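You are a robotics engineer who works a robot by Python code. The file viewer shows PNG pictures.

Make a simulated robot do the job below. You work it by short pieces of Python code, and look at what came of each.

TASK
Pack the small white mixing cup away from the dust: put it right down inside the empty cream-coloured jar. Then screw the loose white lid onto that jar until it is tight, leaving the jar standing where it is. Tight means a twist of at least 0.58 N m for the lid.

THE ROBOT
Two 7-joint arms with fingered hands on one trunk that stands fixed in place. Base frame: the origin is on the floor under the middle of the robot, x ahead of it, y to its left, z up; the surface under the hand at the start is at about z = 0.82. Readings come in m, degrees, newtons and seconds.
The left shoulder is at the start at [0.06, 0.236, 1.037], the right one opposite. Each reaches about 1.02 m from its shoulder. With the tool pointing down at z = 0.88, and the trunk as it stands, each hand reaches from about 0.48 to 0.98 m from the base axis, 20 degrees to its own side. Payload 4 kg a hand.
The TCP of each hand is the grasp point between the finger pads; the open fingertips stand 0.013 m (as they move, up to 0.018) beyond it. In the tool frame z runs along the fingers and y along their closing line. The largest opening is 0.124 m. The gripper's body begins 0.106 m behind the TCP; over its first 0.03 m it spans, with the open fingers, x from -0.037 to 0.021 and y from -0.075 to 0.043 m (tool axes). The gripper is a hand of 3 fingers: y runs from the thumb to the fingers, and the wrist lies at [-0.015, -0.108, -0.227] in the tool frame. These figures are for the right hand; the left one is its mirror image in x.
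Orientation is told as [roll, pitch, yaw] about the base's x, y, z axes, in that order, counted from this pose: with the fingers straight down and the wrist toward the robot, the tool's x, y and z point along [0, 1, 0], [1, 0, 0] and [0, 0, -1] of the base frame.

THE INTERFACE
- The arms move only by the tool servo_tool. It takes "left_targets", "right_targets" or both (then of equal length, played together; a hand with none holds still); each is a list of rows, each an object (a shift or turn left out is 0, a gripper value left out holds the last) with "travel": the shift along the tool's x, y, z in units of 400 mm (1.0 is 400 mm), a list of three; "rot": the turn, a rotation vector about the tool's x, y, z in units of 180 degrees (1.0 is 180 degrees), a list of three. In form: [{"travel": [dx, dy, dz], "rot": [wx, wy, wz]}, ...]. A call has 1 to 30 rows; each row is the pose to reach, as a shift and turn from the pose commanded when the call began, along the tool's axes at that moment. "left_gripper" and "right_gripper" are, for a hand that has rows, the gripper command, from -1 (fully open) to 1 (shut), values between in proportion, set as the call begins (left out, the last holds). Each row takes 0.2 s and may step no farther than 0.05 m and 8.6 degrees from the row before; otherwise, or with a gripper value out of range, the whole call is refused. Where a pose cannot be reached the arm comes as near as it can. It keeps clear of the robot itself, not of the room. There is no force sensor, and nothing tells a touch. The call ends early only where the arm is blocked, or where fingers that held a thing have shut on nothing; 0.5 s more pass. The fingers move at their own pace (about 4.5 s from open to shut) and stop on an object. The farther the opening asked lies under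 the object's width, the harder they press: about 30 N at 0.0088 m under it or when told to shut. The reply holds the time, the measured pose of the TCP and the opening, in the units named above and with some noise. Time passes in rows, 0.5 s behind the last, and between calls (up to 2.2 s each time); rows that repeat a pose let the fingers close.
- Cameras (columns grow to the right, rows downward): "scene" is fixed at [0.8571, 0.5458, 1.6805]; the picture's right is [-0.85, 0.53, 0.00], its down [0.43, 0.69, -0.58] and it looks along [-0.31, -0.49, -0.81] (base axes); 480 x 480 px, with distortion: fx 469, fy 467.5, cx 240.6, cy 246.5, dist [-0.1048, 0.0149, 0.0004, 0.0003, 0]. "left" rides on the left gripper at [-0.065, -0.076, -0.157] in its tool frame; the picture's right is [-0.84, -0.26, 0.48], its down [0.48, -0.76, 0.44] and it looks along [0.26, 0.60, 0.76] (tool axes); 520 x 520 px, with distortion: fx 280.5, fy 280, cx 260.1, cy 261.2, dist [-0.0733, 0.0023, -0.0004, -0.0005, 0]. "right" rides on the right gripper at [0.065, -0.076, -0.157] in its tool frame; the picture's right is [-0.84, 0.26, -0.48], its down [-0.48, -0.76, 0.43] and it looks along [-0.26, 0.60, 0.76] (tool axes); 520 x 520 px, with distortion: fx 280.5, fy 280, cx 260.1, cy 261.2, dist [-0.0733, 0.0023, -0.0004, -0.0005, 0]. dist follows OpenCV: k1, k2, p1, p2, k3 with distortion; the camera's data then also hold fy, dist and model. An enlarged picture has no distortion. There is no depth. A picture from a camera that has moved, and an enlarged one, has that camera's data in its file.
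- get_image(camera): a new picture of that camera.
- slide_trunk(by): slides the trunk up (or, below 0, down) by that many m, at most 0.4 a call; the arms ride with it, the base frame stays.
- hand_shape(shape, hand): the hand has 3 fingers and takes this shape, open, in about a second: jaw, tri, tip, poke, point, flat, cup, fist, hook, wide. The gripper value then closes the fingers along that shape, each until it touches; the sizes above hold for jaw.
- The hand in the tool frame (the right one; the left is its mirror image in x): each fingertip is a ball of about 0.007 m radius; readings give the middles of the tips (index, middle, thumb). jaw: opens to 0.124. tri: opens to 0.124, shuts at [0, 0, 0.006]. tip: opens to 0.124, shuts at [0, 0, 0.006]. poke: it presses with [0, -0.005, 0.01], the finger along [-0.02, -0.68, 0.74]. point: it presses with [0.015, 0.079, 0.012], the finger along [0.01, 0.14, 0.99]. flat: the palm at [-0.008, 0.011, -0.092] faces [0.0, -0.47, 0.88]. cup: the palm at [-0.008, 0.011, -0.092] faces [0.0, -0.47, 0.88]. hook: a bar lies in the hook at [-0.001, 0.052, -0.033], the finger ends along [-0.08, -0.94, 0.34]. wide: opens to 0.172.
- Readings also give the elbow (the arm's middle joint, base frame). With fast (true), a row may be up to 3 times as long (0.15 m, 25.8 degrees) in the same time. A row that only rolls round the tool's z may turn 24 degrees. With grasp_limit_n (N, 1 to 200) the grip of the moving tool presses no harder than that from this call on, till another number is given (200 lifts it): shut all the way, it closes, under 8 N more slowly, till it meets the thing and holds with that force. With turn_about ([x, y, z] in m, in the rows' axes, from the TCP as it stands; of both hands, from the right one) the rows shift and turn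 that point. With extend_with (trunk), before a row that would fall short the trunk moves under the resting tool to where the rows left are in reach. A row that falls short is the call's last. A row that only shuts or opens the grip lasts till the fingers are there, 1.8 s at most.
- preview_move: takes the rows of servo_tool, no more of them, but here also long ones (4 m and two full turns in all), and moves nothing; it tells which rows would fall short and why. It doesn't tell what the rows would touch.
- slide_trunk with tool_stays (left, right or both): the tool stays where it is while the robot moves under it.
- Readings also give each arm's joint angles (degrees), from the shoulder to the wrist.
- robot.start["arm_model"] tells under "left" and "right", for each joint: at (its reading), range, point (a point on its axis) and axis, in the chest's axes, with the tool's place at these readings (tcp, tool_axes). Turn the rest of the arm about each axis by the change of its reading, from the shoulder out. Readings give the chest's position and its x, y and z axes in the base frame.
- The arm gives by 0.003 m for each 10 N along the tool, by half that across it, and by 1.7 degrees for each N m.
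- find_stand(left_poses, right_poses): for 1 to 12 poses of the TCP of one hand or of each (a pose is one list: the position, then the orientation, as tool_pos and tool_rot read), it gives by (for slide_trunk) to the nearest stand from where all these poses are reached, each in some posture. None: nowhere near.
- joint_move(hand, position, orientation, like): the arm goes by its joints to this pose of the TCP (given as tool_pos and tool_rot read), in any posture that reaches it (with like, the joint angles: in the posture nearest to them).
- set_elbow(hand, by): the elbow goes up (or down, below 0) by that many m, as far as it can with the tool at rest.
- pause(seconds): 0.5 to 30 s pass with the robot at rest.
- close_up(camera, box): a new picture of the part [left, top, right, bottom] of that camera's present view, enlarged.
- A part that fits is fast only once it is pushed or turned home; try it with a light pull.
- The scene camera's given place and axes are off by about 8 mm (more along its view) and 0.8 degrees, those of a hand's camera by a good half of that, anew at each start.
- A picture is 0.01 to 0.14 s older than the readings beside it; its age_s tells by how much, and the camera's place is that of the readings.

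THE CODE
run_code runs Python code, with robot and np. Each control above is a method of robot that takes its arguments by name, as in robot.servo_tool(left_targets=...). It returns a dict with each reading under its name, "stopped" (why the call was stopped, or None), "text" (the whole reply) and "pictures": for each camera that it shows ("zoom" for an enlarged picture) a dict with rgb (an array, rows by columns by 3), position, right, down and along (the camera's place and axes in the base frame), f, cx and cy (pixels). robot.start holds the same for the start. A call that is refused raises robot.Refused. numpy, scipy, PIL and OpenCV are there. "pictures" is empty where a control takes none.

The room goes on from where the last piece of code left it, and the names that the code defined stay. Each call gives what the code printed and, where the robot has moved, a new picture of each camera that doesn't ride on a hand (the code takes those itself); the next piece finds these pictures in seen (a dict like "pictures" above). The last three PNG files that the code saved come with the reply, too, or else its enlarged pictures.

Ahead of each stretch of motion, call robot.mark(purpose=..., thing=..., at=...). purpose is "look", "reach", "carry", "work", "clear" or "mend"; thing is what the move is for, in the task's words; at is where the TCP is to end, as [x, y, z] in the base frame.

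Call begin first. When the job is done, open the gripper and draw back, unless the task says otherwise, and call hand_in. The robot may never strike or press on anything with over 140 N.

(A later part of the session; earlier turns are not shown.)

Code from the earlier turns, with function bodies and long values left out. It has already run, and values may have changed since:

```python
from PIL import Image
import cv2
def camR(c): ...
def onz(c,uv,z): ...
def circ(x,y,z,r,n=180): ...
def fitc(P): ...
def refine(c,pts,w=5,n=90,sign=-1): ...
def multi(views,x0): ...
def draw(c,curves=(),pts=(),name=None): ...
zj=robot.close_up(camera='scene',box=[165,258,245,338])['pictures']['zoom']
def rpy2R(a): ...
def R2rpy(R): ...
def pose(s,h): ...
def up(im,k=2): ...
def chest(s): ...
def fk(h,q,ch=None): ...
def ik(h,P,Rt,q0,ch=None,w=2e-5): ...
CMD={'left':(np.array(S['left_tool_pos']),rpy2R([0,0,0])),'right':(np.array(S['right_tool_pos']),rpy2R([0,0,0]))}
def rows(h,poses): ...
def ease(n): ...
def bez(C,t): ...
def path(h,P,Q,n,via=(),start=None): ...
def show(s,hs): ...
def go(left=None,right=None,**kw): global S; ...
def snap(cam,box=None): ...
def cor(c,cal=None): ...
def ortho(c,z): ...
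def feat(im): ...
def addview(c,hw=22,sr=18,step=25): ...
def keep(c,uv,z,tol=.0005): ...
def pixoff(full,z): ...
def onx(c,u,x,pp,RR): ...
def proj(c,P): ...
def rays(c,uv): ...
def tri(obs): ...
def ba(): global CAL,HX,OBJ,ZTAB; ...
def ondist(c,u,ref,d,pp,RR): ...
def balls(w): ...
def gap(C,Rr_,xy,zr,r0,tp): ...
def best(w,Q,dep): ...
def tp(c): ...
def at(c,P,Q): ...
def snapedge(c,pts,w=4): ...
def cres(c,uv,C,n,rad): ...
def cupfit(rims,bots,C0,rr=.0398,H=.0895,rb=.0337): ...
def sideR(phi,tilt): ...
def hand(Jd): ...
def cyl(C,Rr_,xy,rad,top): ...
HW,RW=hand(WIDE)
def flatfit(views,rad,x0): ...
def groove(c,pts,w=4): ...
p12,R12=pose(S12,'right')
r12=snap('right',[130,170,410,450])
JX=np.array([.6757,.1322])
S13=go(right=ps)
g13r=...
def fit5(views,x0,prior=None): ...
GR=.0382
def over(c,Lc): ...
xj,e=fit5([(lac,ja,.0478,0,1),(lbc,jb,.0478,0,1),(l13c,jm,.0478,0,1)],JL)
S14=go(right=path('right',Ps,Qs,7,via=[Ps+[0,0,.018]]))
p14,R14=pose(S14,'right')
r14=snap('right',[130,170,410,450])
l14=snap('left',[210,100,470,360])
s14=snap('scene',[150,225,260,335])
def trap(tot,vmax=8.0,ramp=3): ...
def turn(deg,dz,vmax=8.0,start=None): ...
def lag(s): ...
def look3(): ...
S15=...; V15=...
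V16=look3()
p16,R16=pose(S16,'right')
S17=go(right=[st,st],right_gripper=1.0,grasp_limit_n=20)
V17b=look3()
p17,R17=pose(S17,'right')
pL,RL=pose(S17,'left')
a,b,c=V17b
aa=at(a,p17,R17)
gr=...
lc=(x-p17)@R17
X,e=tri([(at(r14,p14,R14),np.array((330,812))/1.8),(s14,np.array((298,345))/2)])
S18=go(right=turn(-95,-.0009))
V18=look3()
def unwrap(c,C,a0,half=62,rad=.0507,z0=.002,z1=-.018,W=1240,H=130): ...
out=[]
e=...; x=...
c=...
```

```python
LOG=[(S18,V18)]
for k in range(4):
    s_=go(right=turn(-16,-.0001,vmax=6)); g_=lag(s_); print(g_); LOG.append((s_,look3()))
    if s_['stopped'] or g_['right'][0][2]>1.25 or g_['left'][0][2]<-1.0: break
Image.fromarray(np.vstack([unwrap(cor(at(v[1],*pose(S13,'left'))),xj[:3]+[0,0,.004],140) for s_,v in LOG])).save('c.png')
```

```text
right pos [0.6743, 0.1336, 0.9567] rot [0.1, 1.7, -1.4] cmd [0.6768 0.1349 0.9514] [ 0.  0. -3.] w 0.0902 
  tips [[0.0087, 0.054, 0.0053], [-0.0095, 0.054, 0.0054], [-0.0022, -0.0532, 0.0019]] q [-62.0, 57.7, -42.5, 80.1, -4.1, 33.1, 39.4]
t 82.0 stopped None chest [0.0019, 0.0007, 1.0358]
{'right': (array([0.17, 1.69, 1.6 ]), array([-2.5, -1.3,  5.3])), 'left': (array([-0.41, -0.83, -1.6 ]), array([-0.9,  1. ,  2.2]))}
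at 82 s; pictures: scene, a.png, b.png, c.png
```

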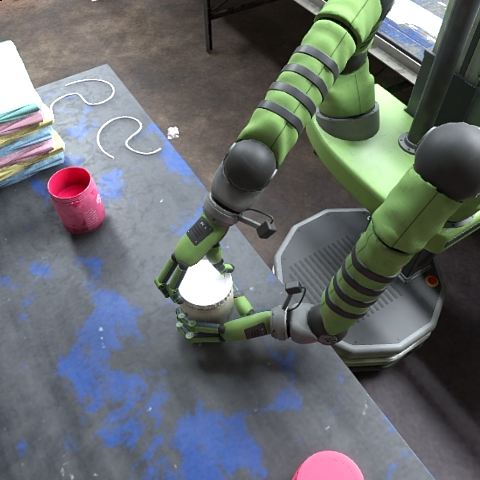

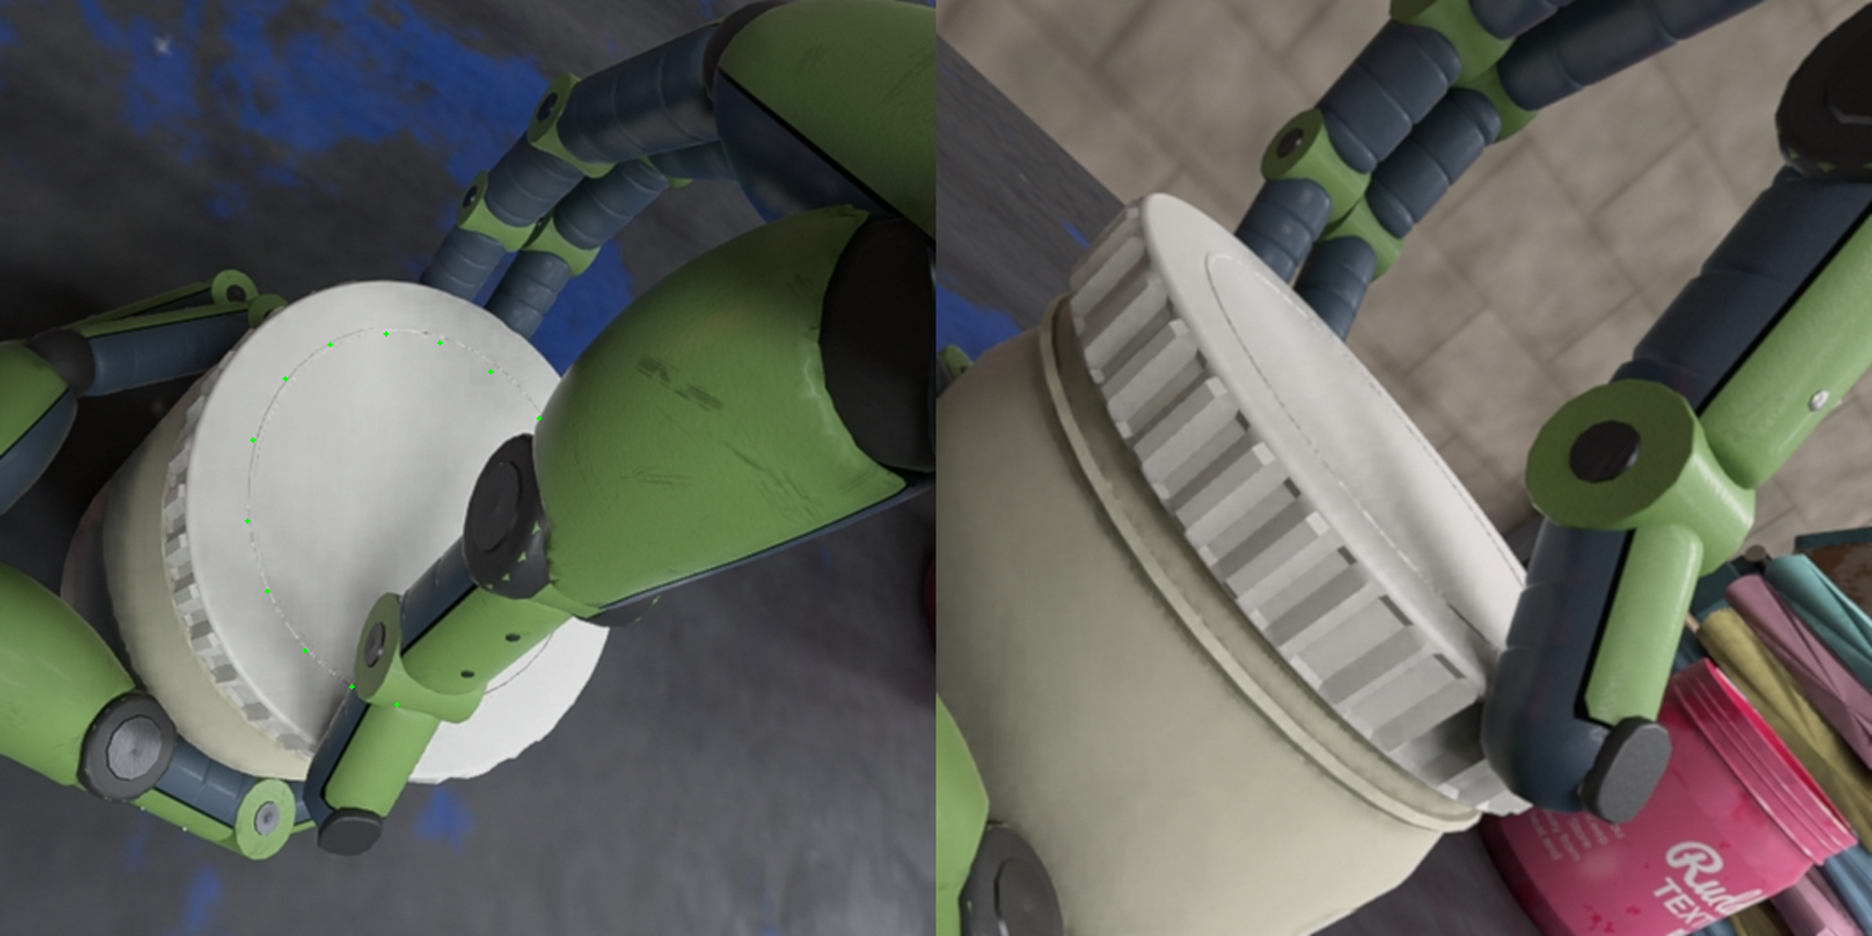

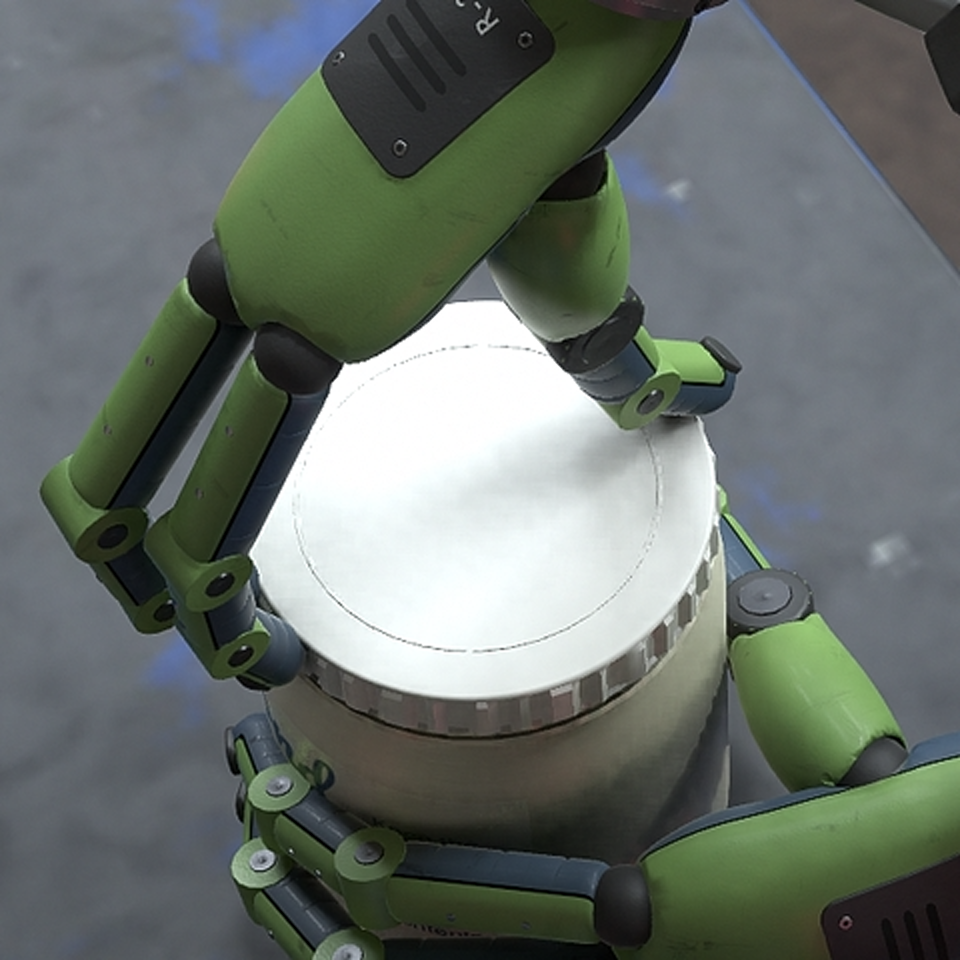

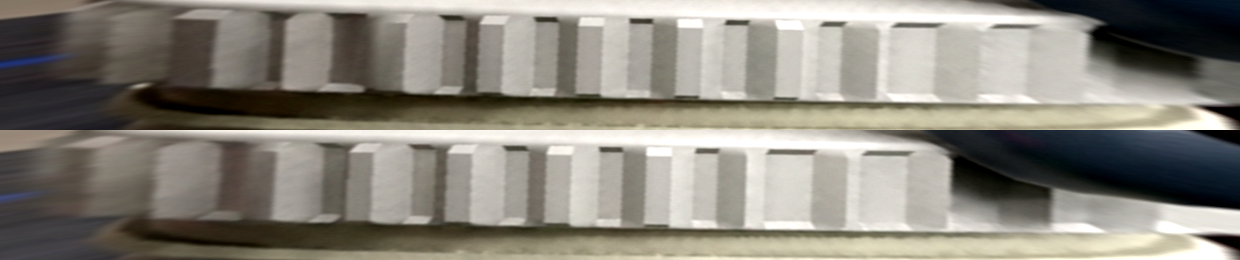

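```python
P,Q=CMD['right']; Pe=np.array([.63,-.03,1.12])
robot.mark(purpose='clear',thing='white lid',at=Pe.tolist())
S20=go(right=[(P,Q)]+path('right',Pe,Q,13,via=[P+[0,0,.09],P+[0,0,.16]]),right_gripper=-1.0); print(lag(S20))
V20=look3(); LOG.append((S20,V20))
Image.fromarray(np.vstack([unwrap(cor(at(v[1],*pose(S13,'left'))),xj[:3]+[0,0,.004],140) for s_,v in LOG])).save('c.png')
```

```text
right pos [0.6307, -0.0319, 1.1207] rot [0.1, 0.1, -3.1] cmd [ 0.63 -0.03  1.12] [ 0.  0. -3.] w 0.124 
  tips [[0.0079, 0.0695, 0.0046], [-0.0094, 0.0693, 0.0047], [0.0003, -0.0689, 0.0024]] q [-69.8, 31.7, -53.5, 92.8, -12.3, 40.3, 30.8]
t 86.3 stopped None chest [0.0019, 0.0002, 1.0356]
{'right': (array([ 0.11,  0.09, -0.1 ]), array([ 0.7, -1.9,  0.7])), 'left': (array([-0.22,  0.04,  0.1 ]), array([-0.7,  1. ,  1.9]))}
at 86 s; pictures: scene, a.png, b.png, c.png
```

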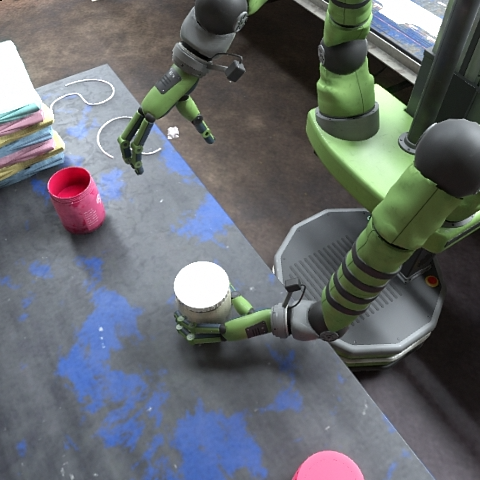

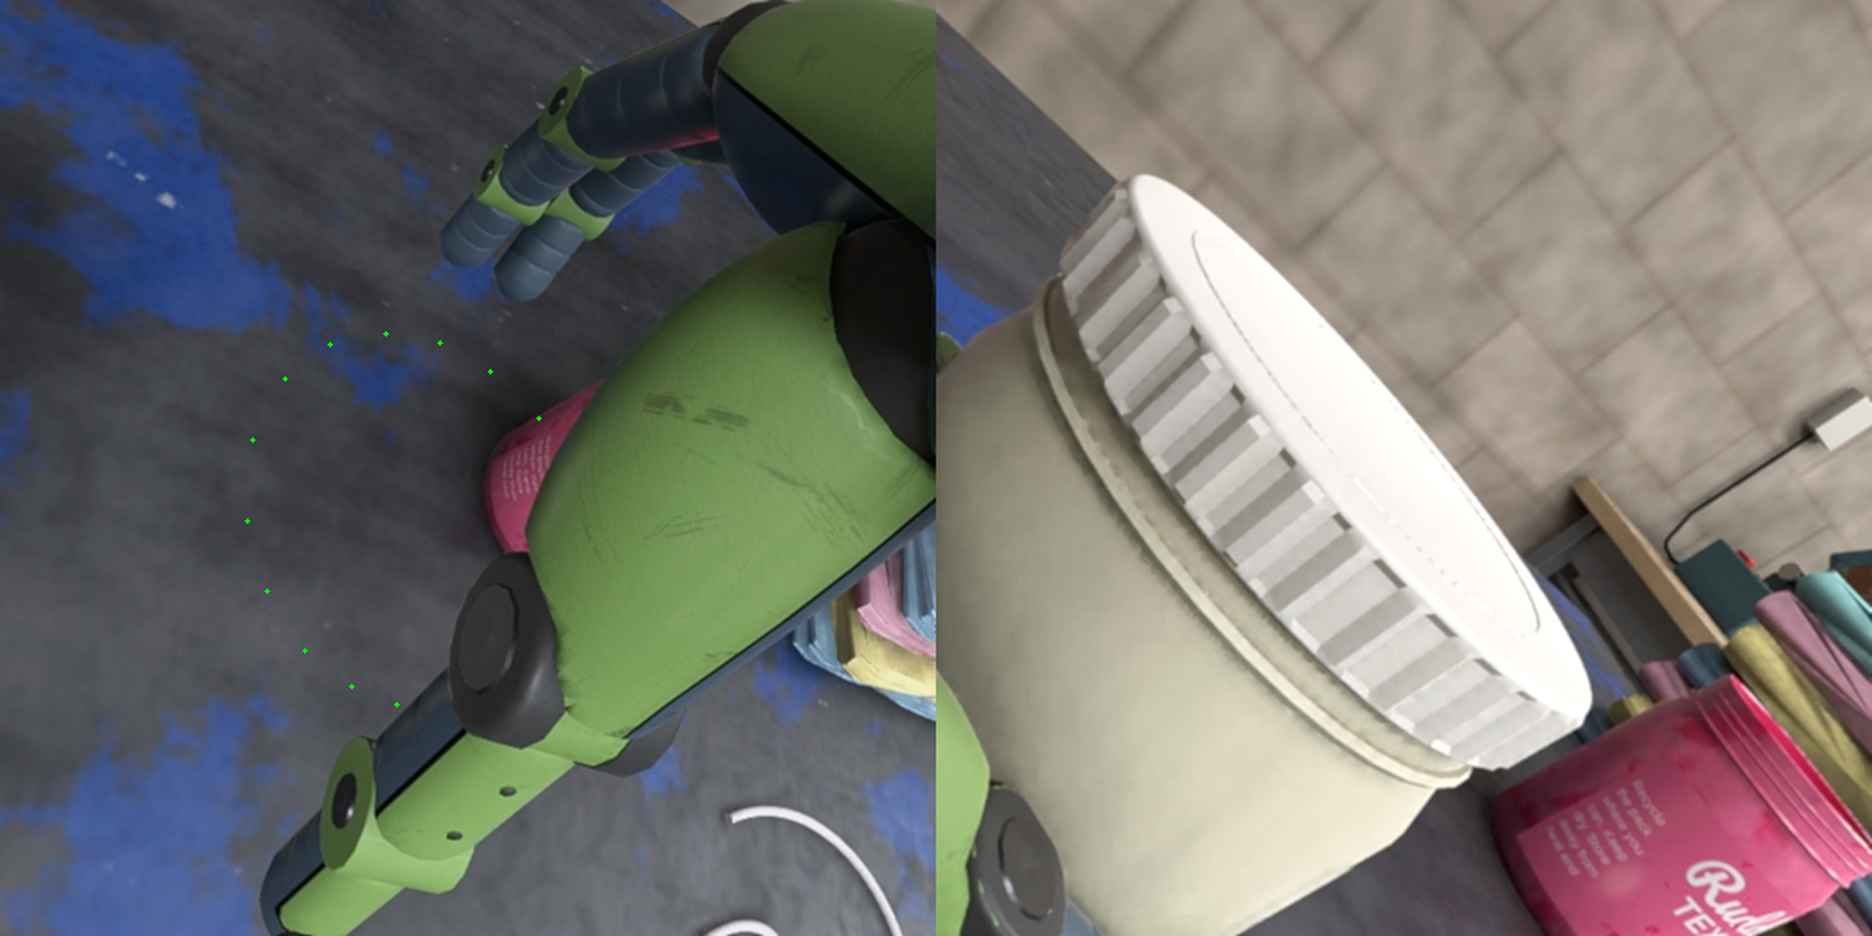

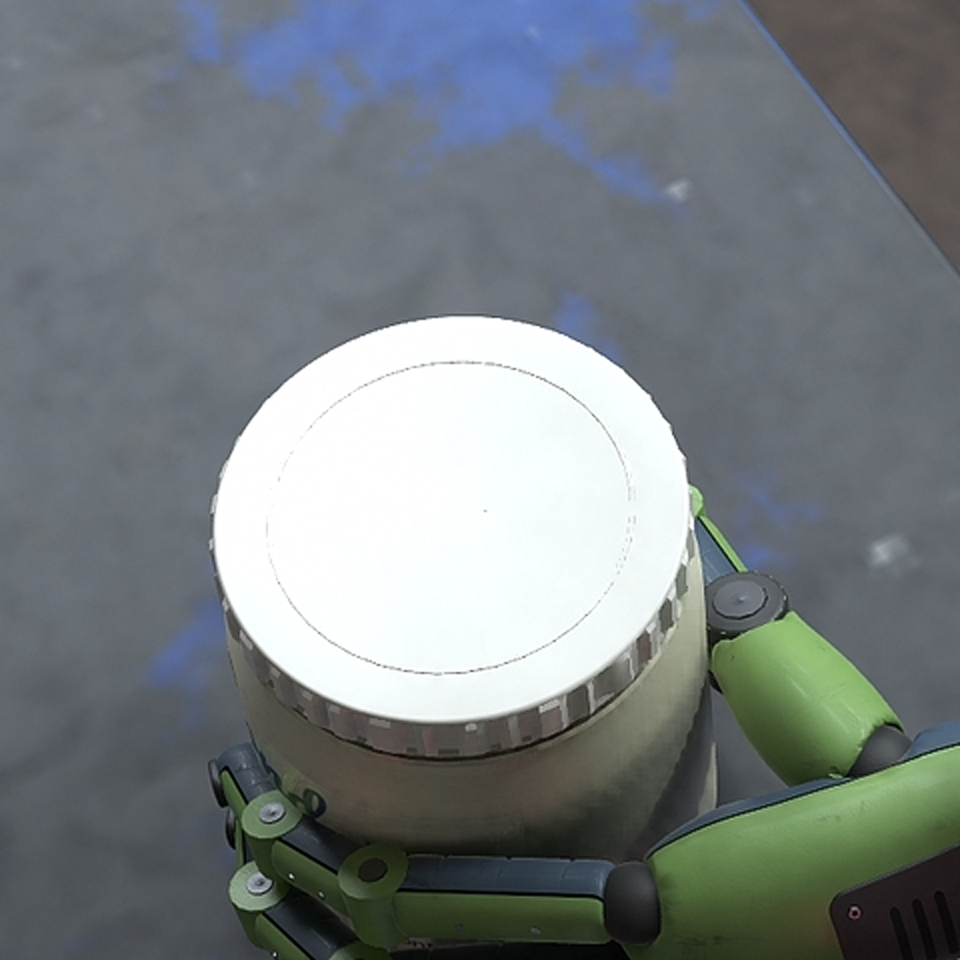

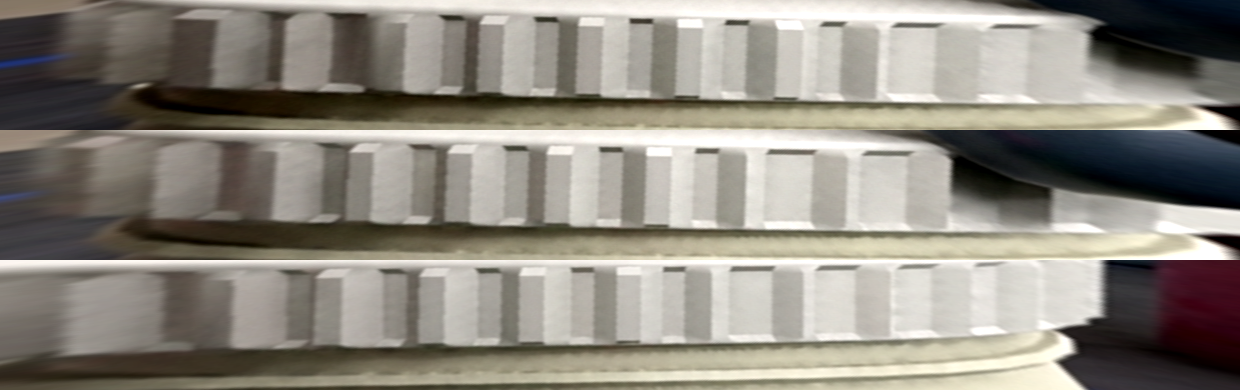

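```python
P,Q=CMD['left']; Pe=P-Q@np.array([0,0,.15])+[0,0,.06]
ps=[(P,Q)]+path('left',Pe,Q,12,via=[P-Q@np.array([0,-.012,.09])])
print([round(cyl(HW@Q_.T+P_,RW,JX+[.005,.001],.052,.955),3).item() for P_,Q_ in ps],Pe,Pe+Q@np.array([.015,-.108,-.227]))
robot.mark(purpose='clear',thing='cream-coloured jar',at=Pe.tolist())
S21=go(left=ps,left_gripper=-1.0)
zf=snap('scene',[165,258,245,338]); lf=snap('left',[180,130,440,390])
Image.fromarray(up(np.hstack([zj['rgb'],zf['rgb']]),1.9)).save('a.png'); Image.fromarray(up(lf['rgb'],1.8)).save('b.png')
```

```text
[0.014, 0.017, 0.025, 0.028, 0.035, 0.044, 0.054, 0.066, 0.077, 0.086, 0.094, 0.101, 0.103] [0.6371 0.2539 0.9687] [0.4753 0.4407 1.0168]
left pos [0.6358, 0.2534, 0.9709] rot [-74.1, 0.2, 15.1] cmd [0.6371 0.2539 0.9687] [-74.   0.  15.] w 0.1716 
  tips [[-0.0074, 0.0928, -0.0118], [0.0088, 0.093, -0.0117], [-0.0001, -0.0927, -0.0143]] q [3.5, 29.1, -26.6, 118.7, -72.8, -62.6, 103.7]
t 91.7 stopped None chest [0.0017, 0.0005, 1.0358]
at 92 s; pictures: scene, a.png, b.png
```

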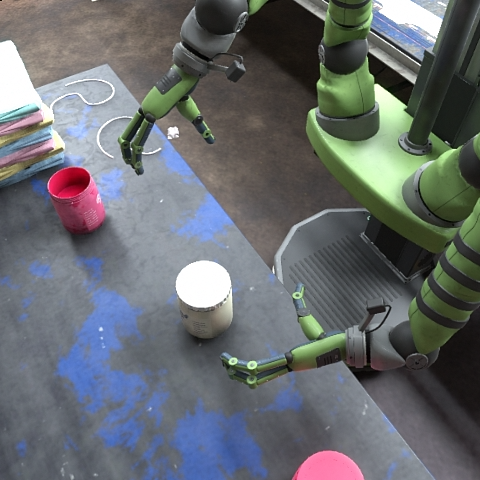

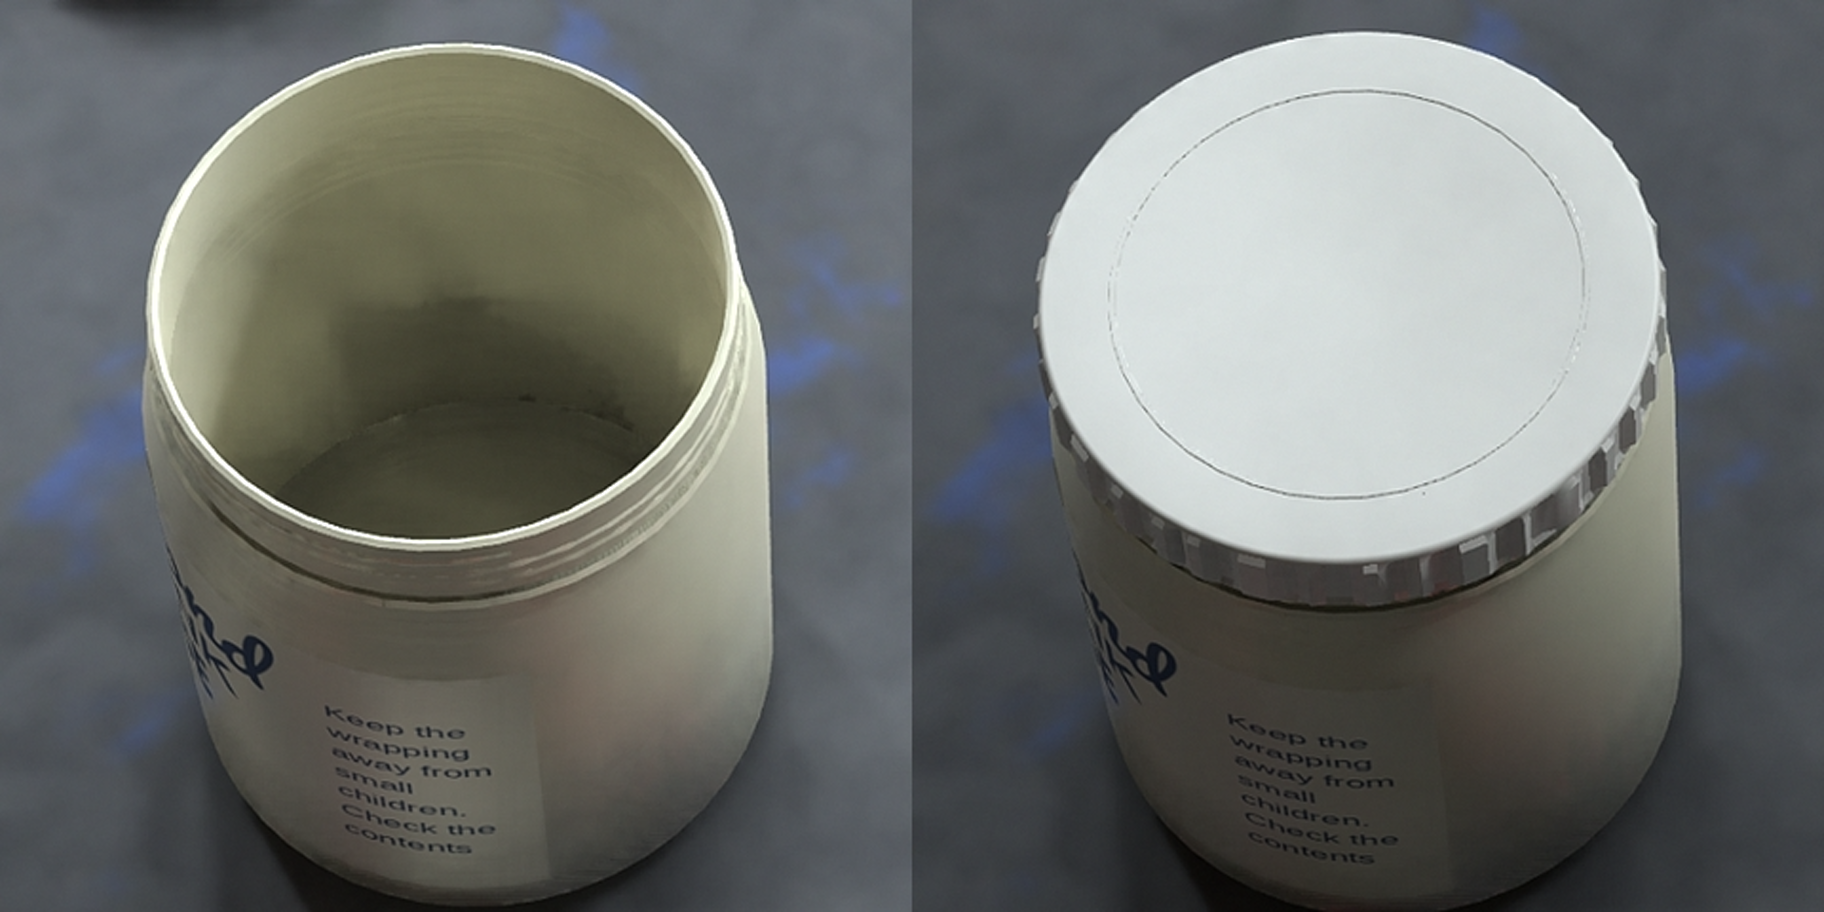

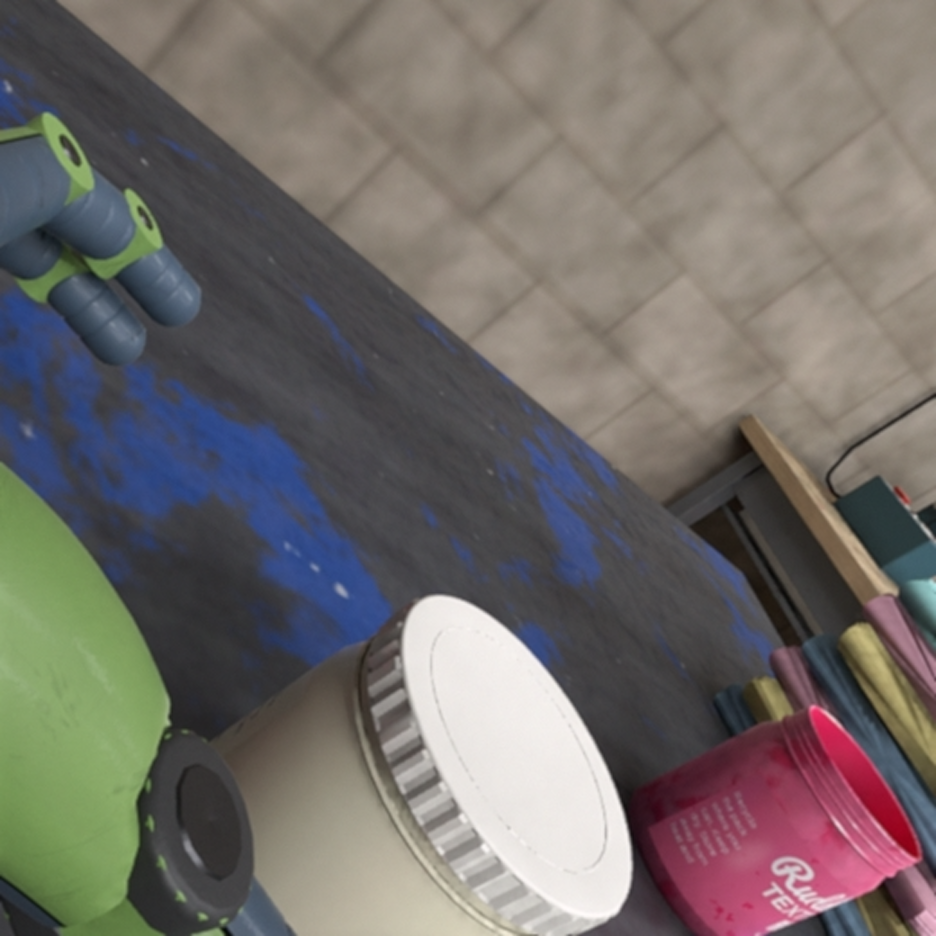

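Request:
hand_in()

```text
Handed in.
```

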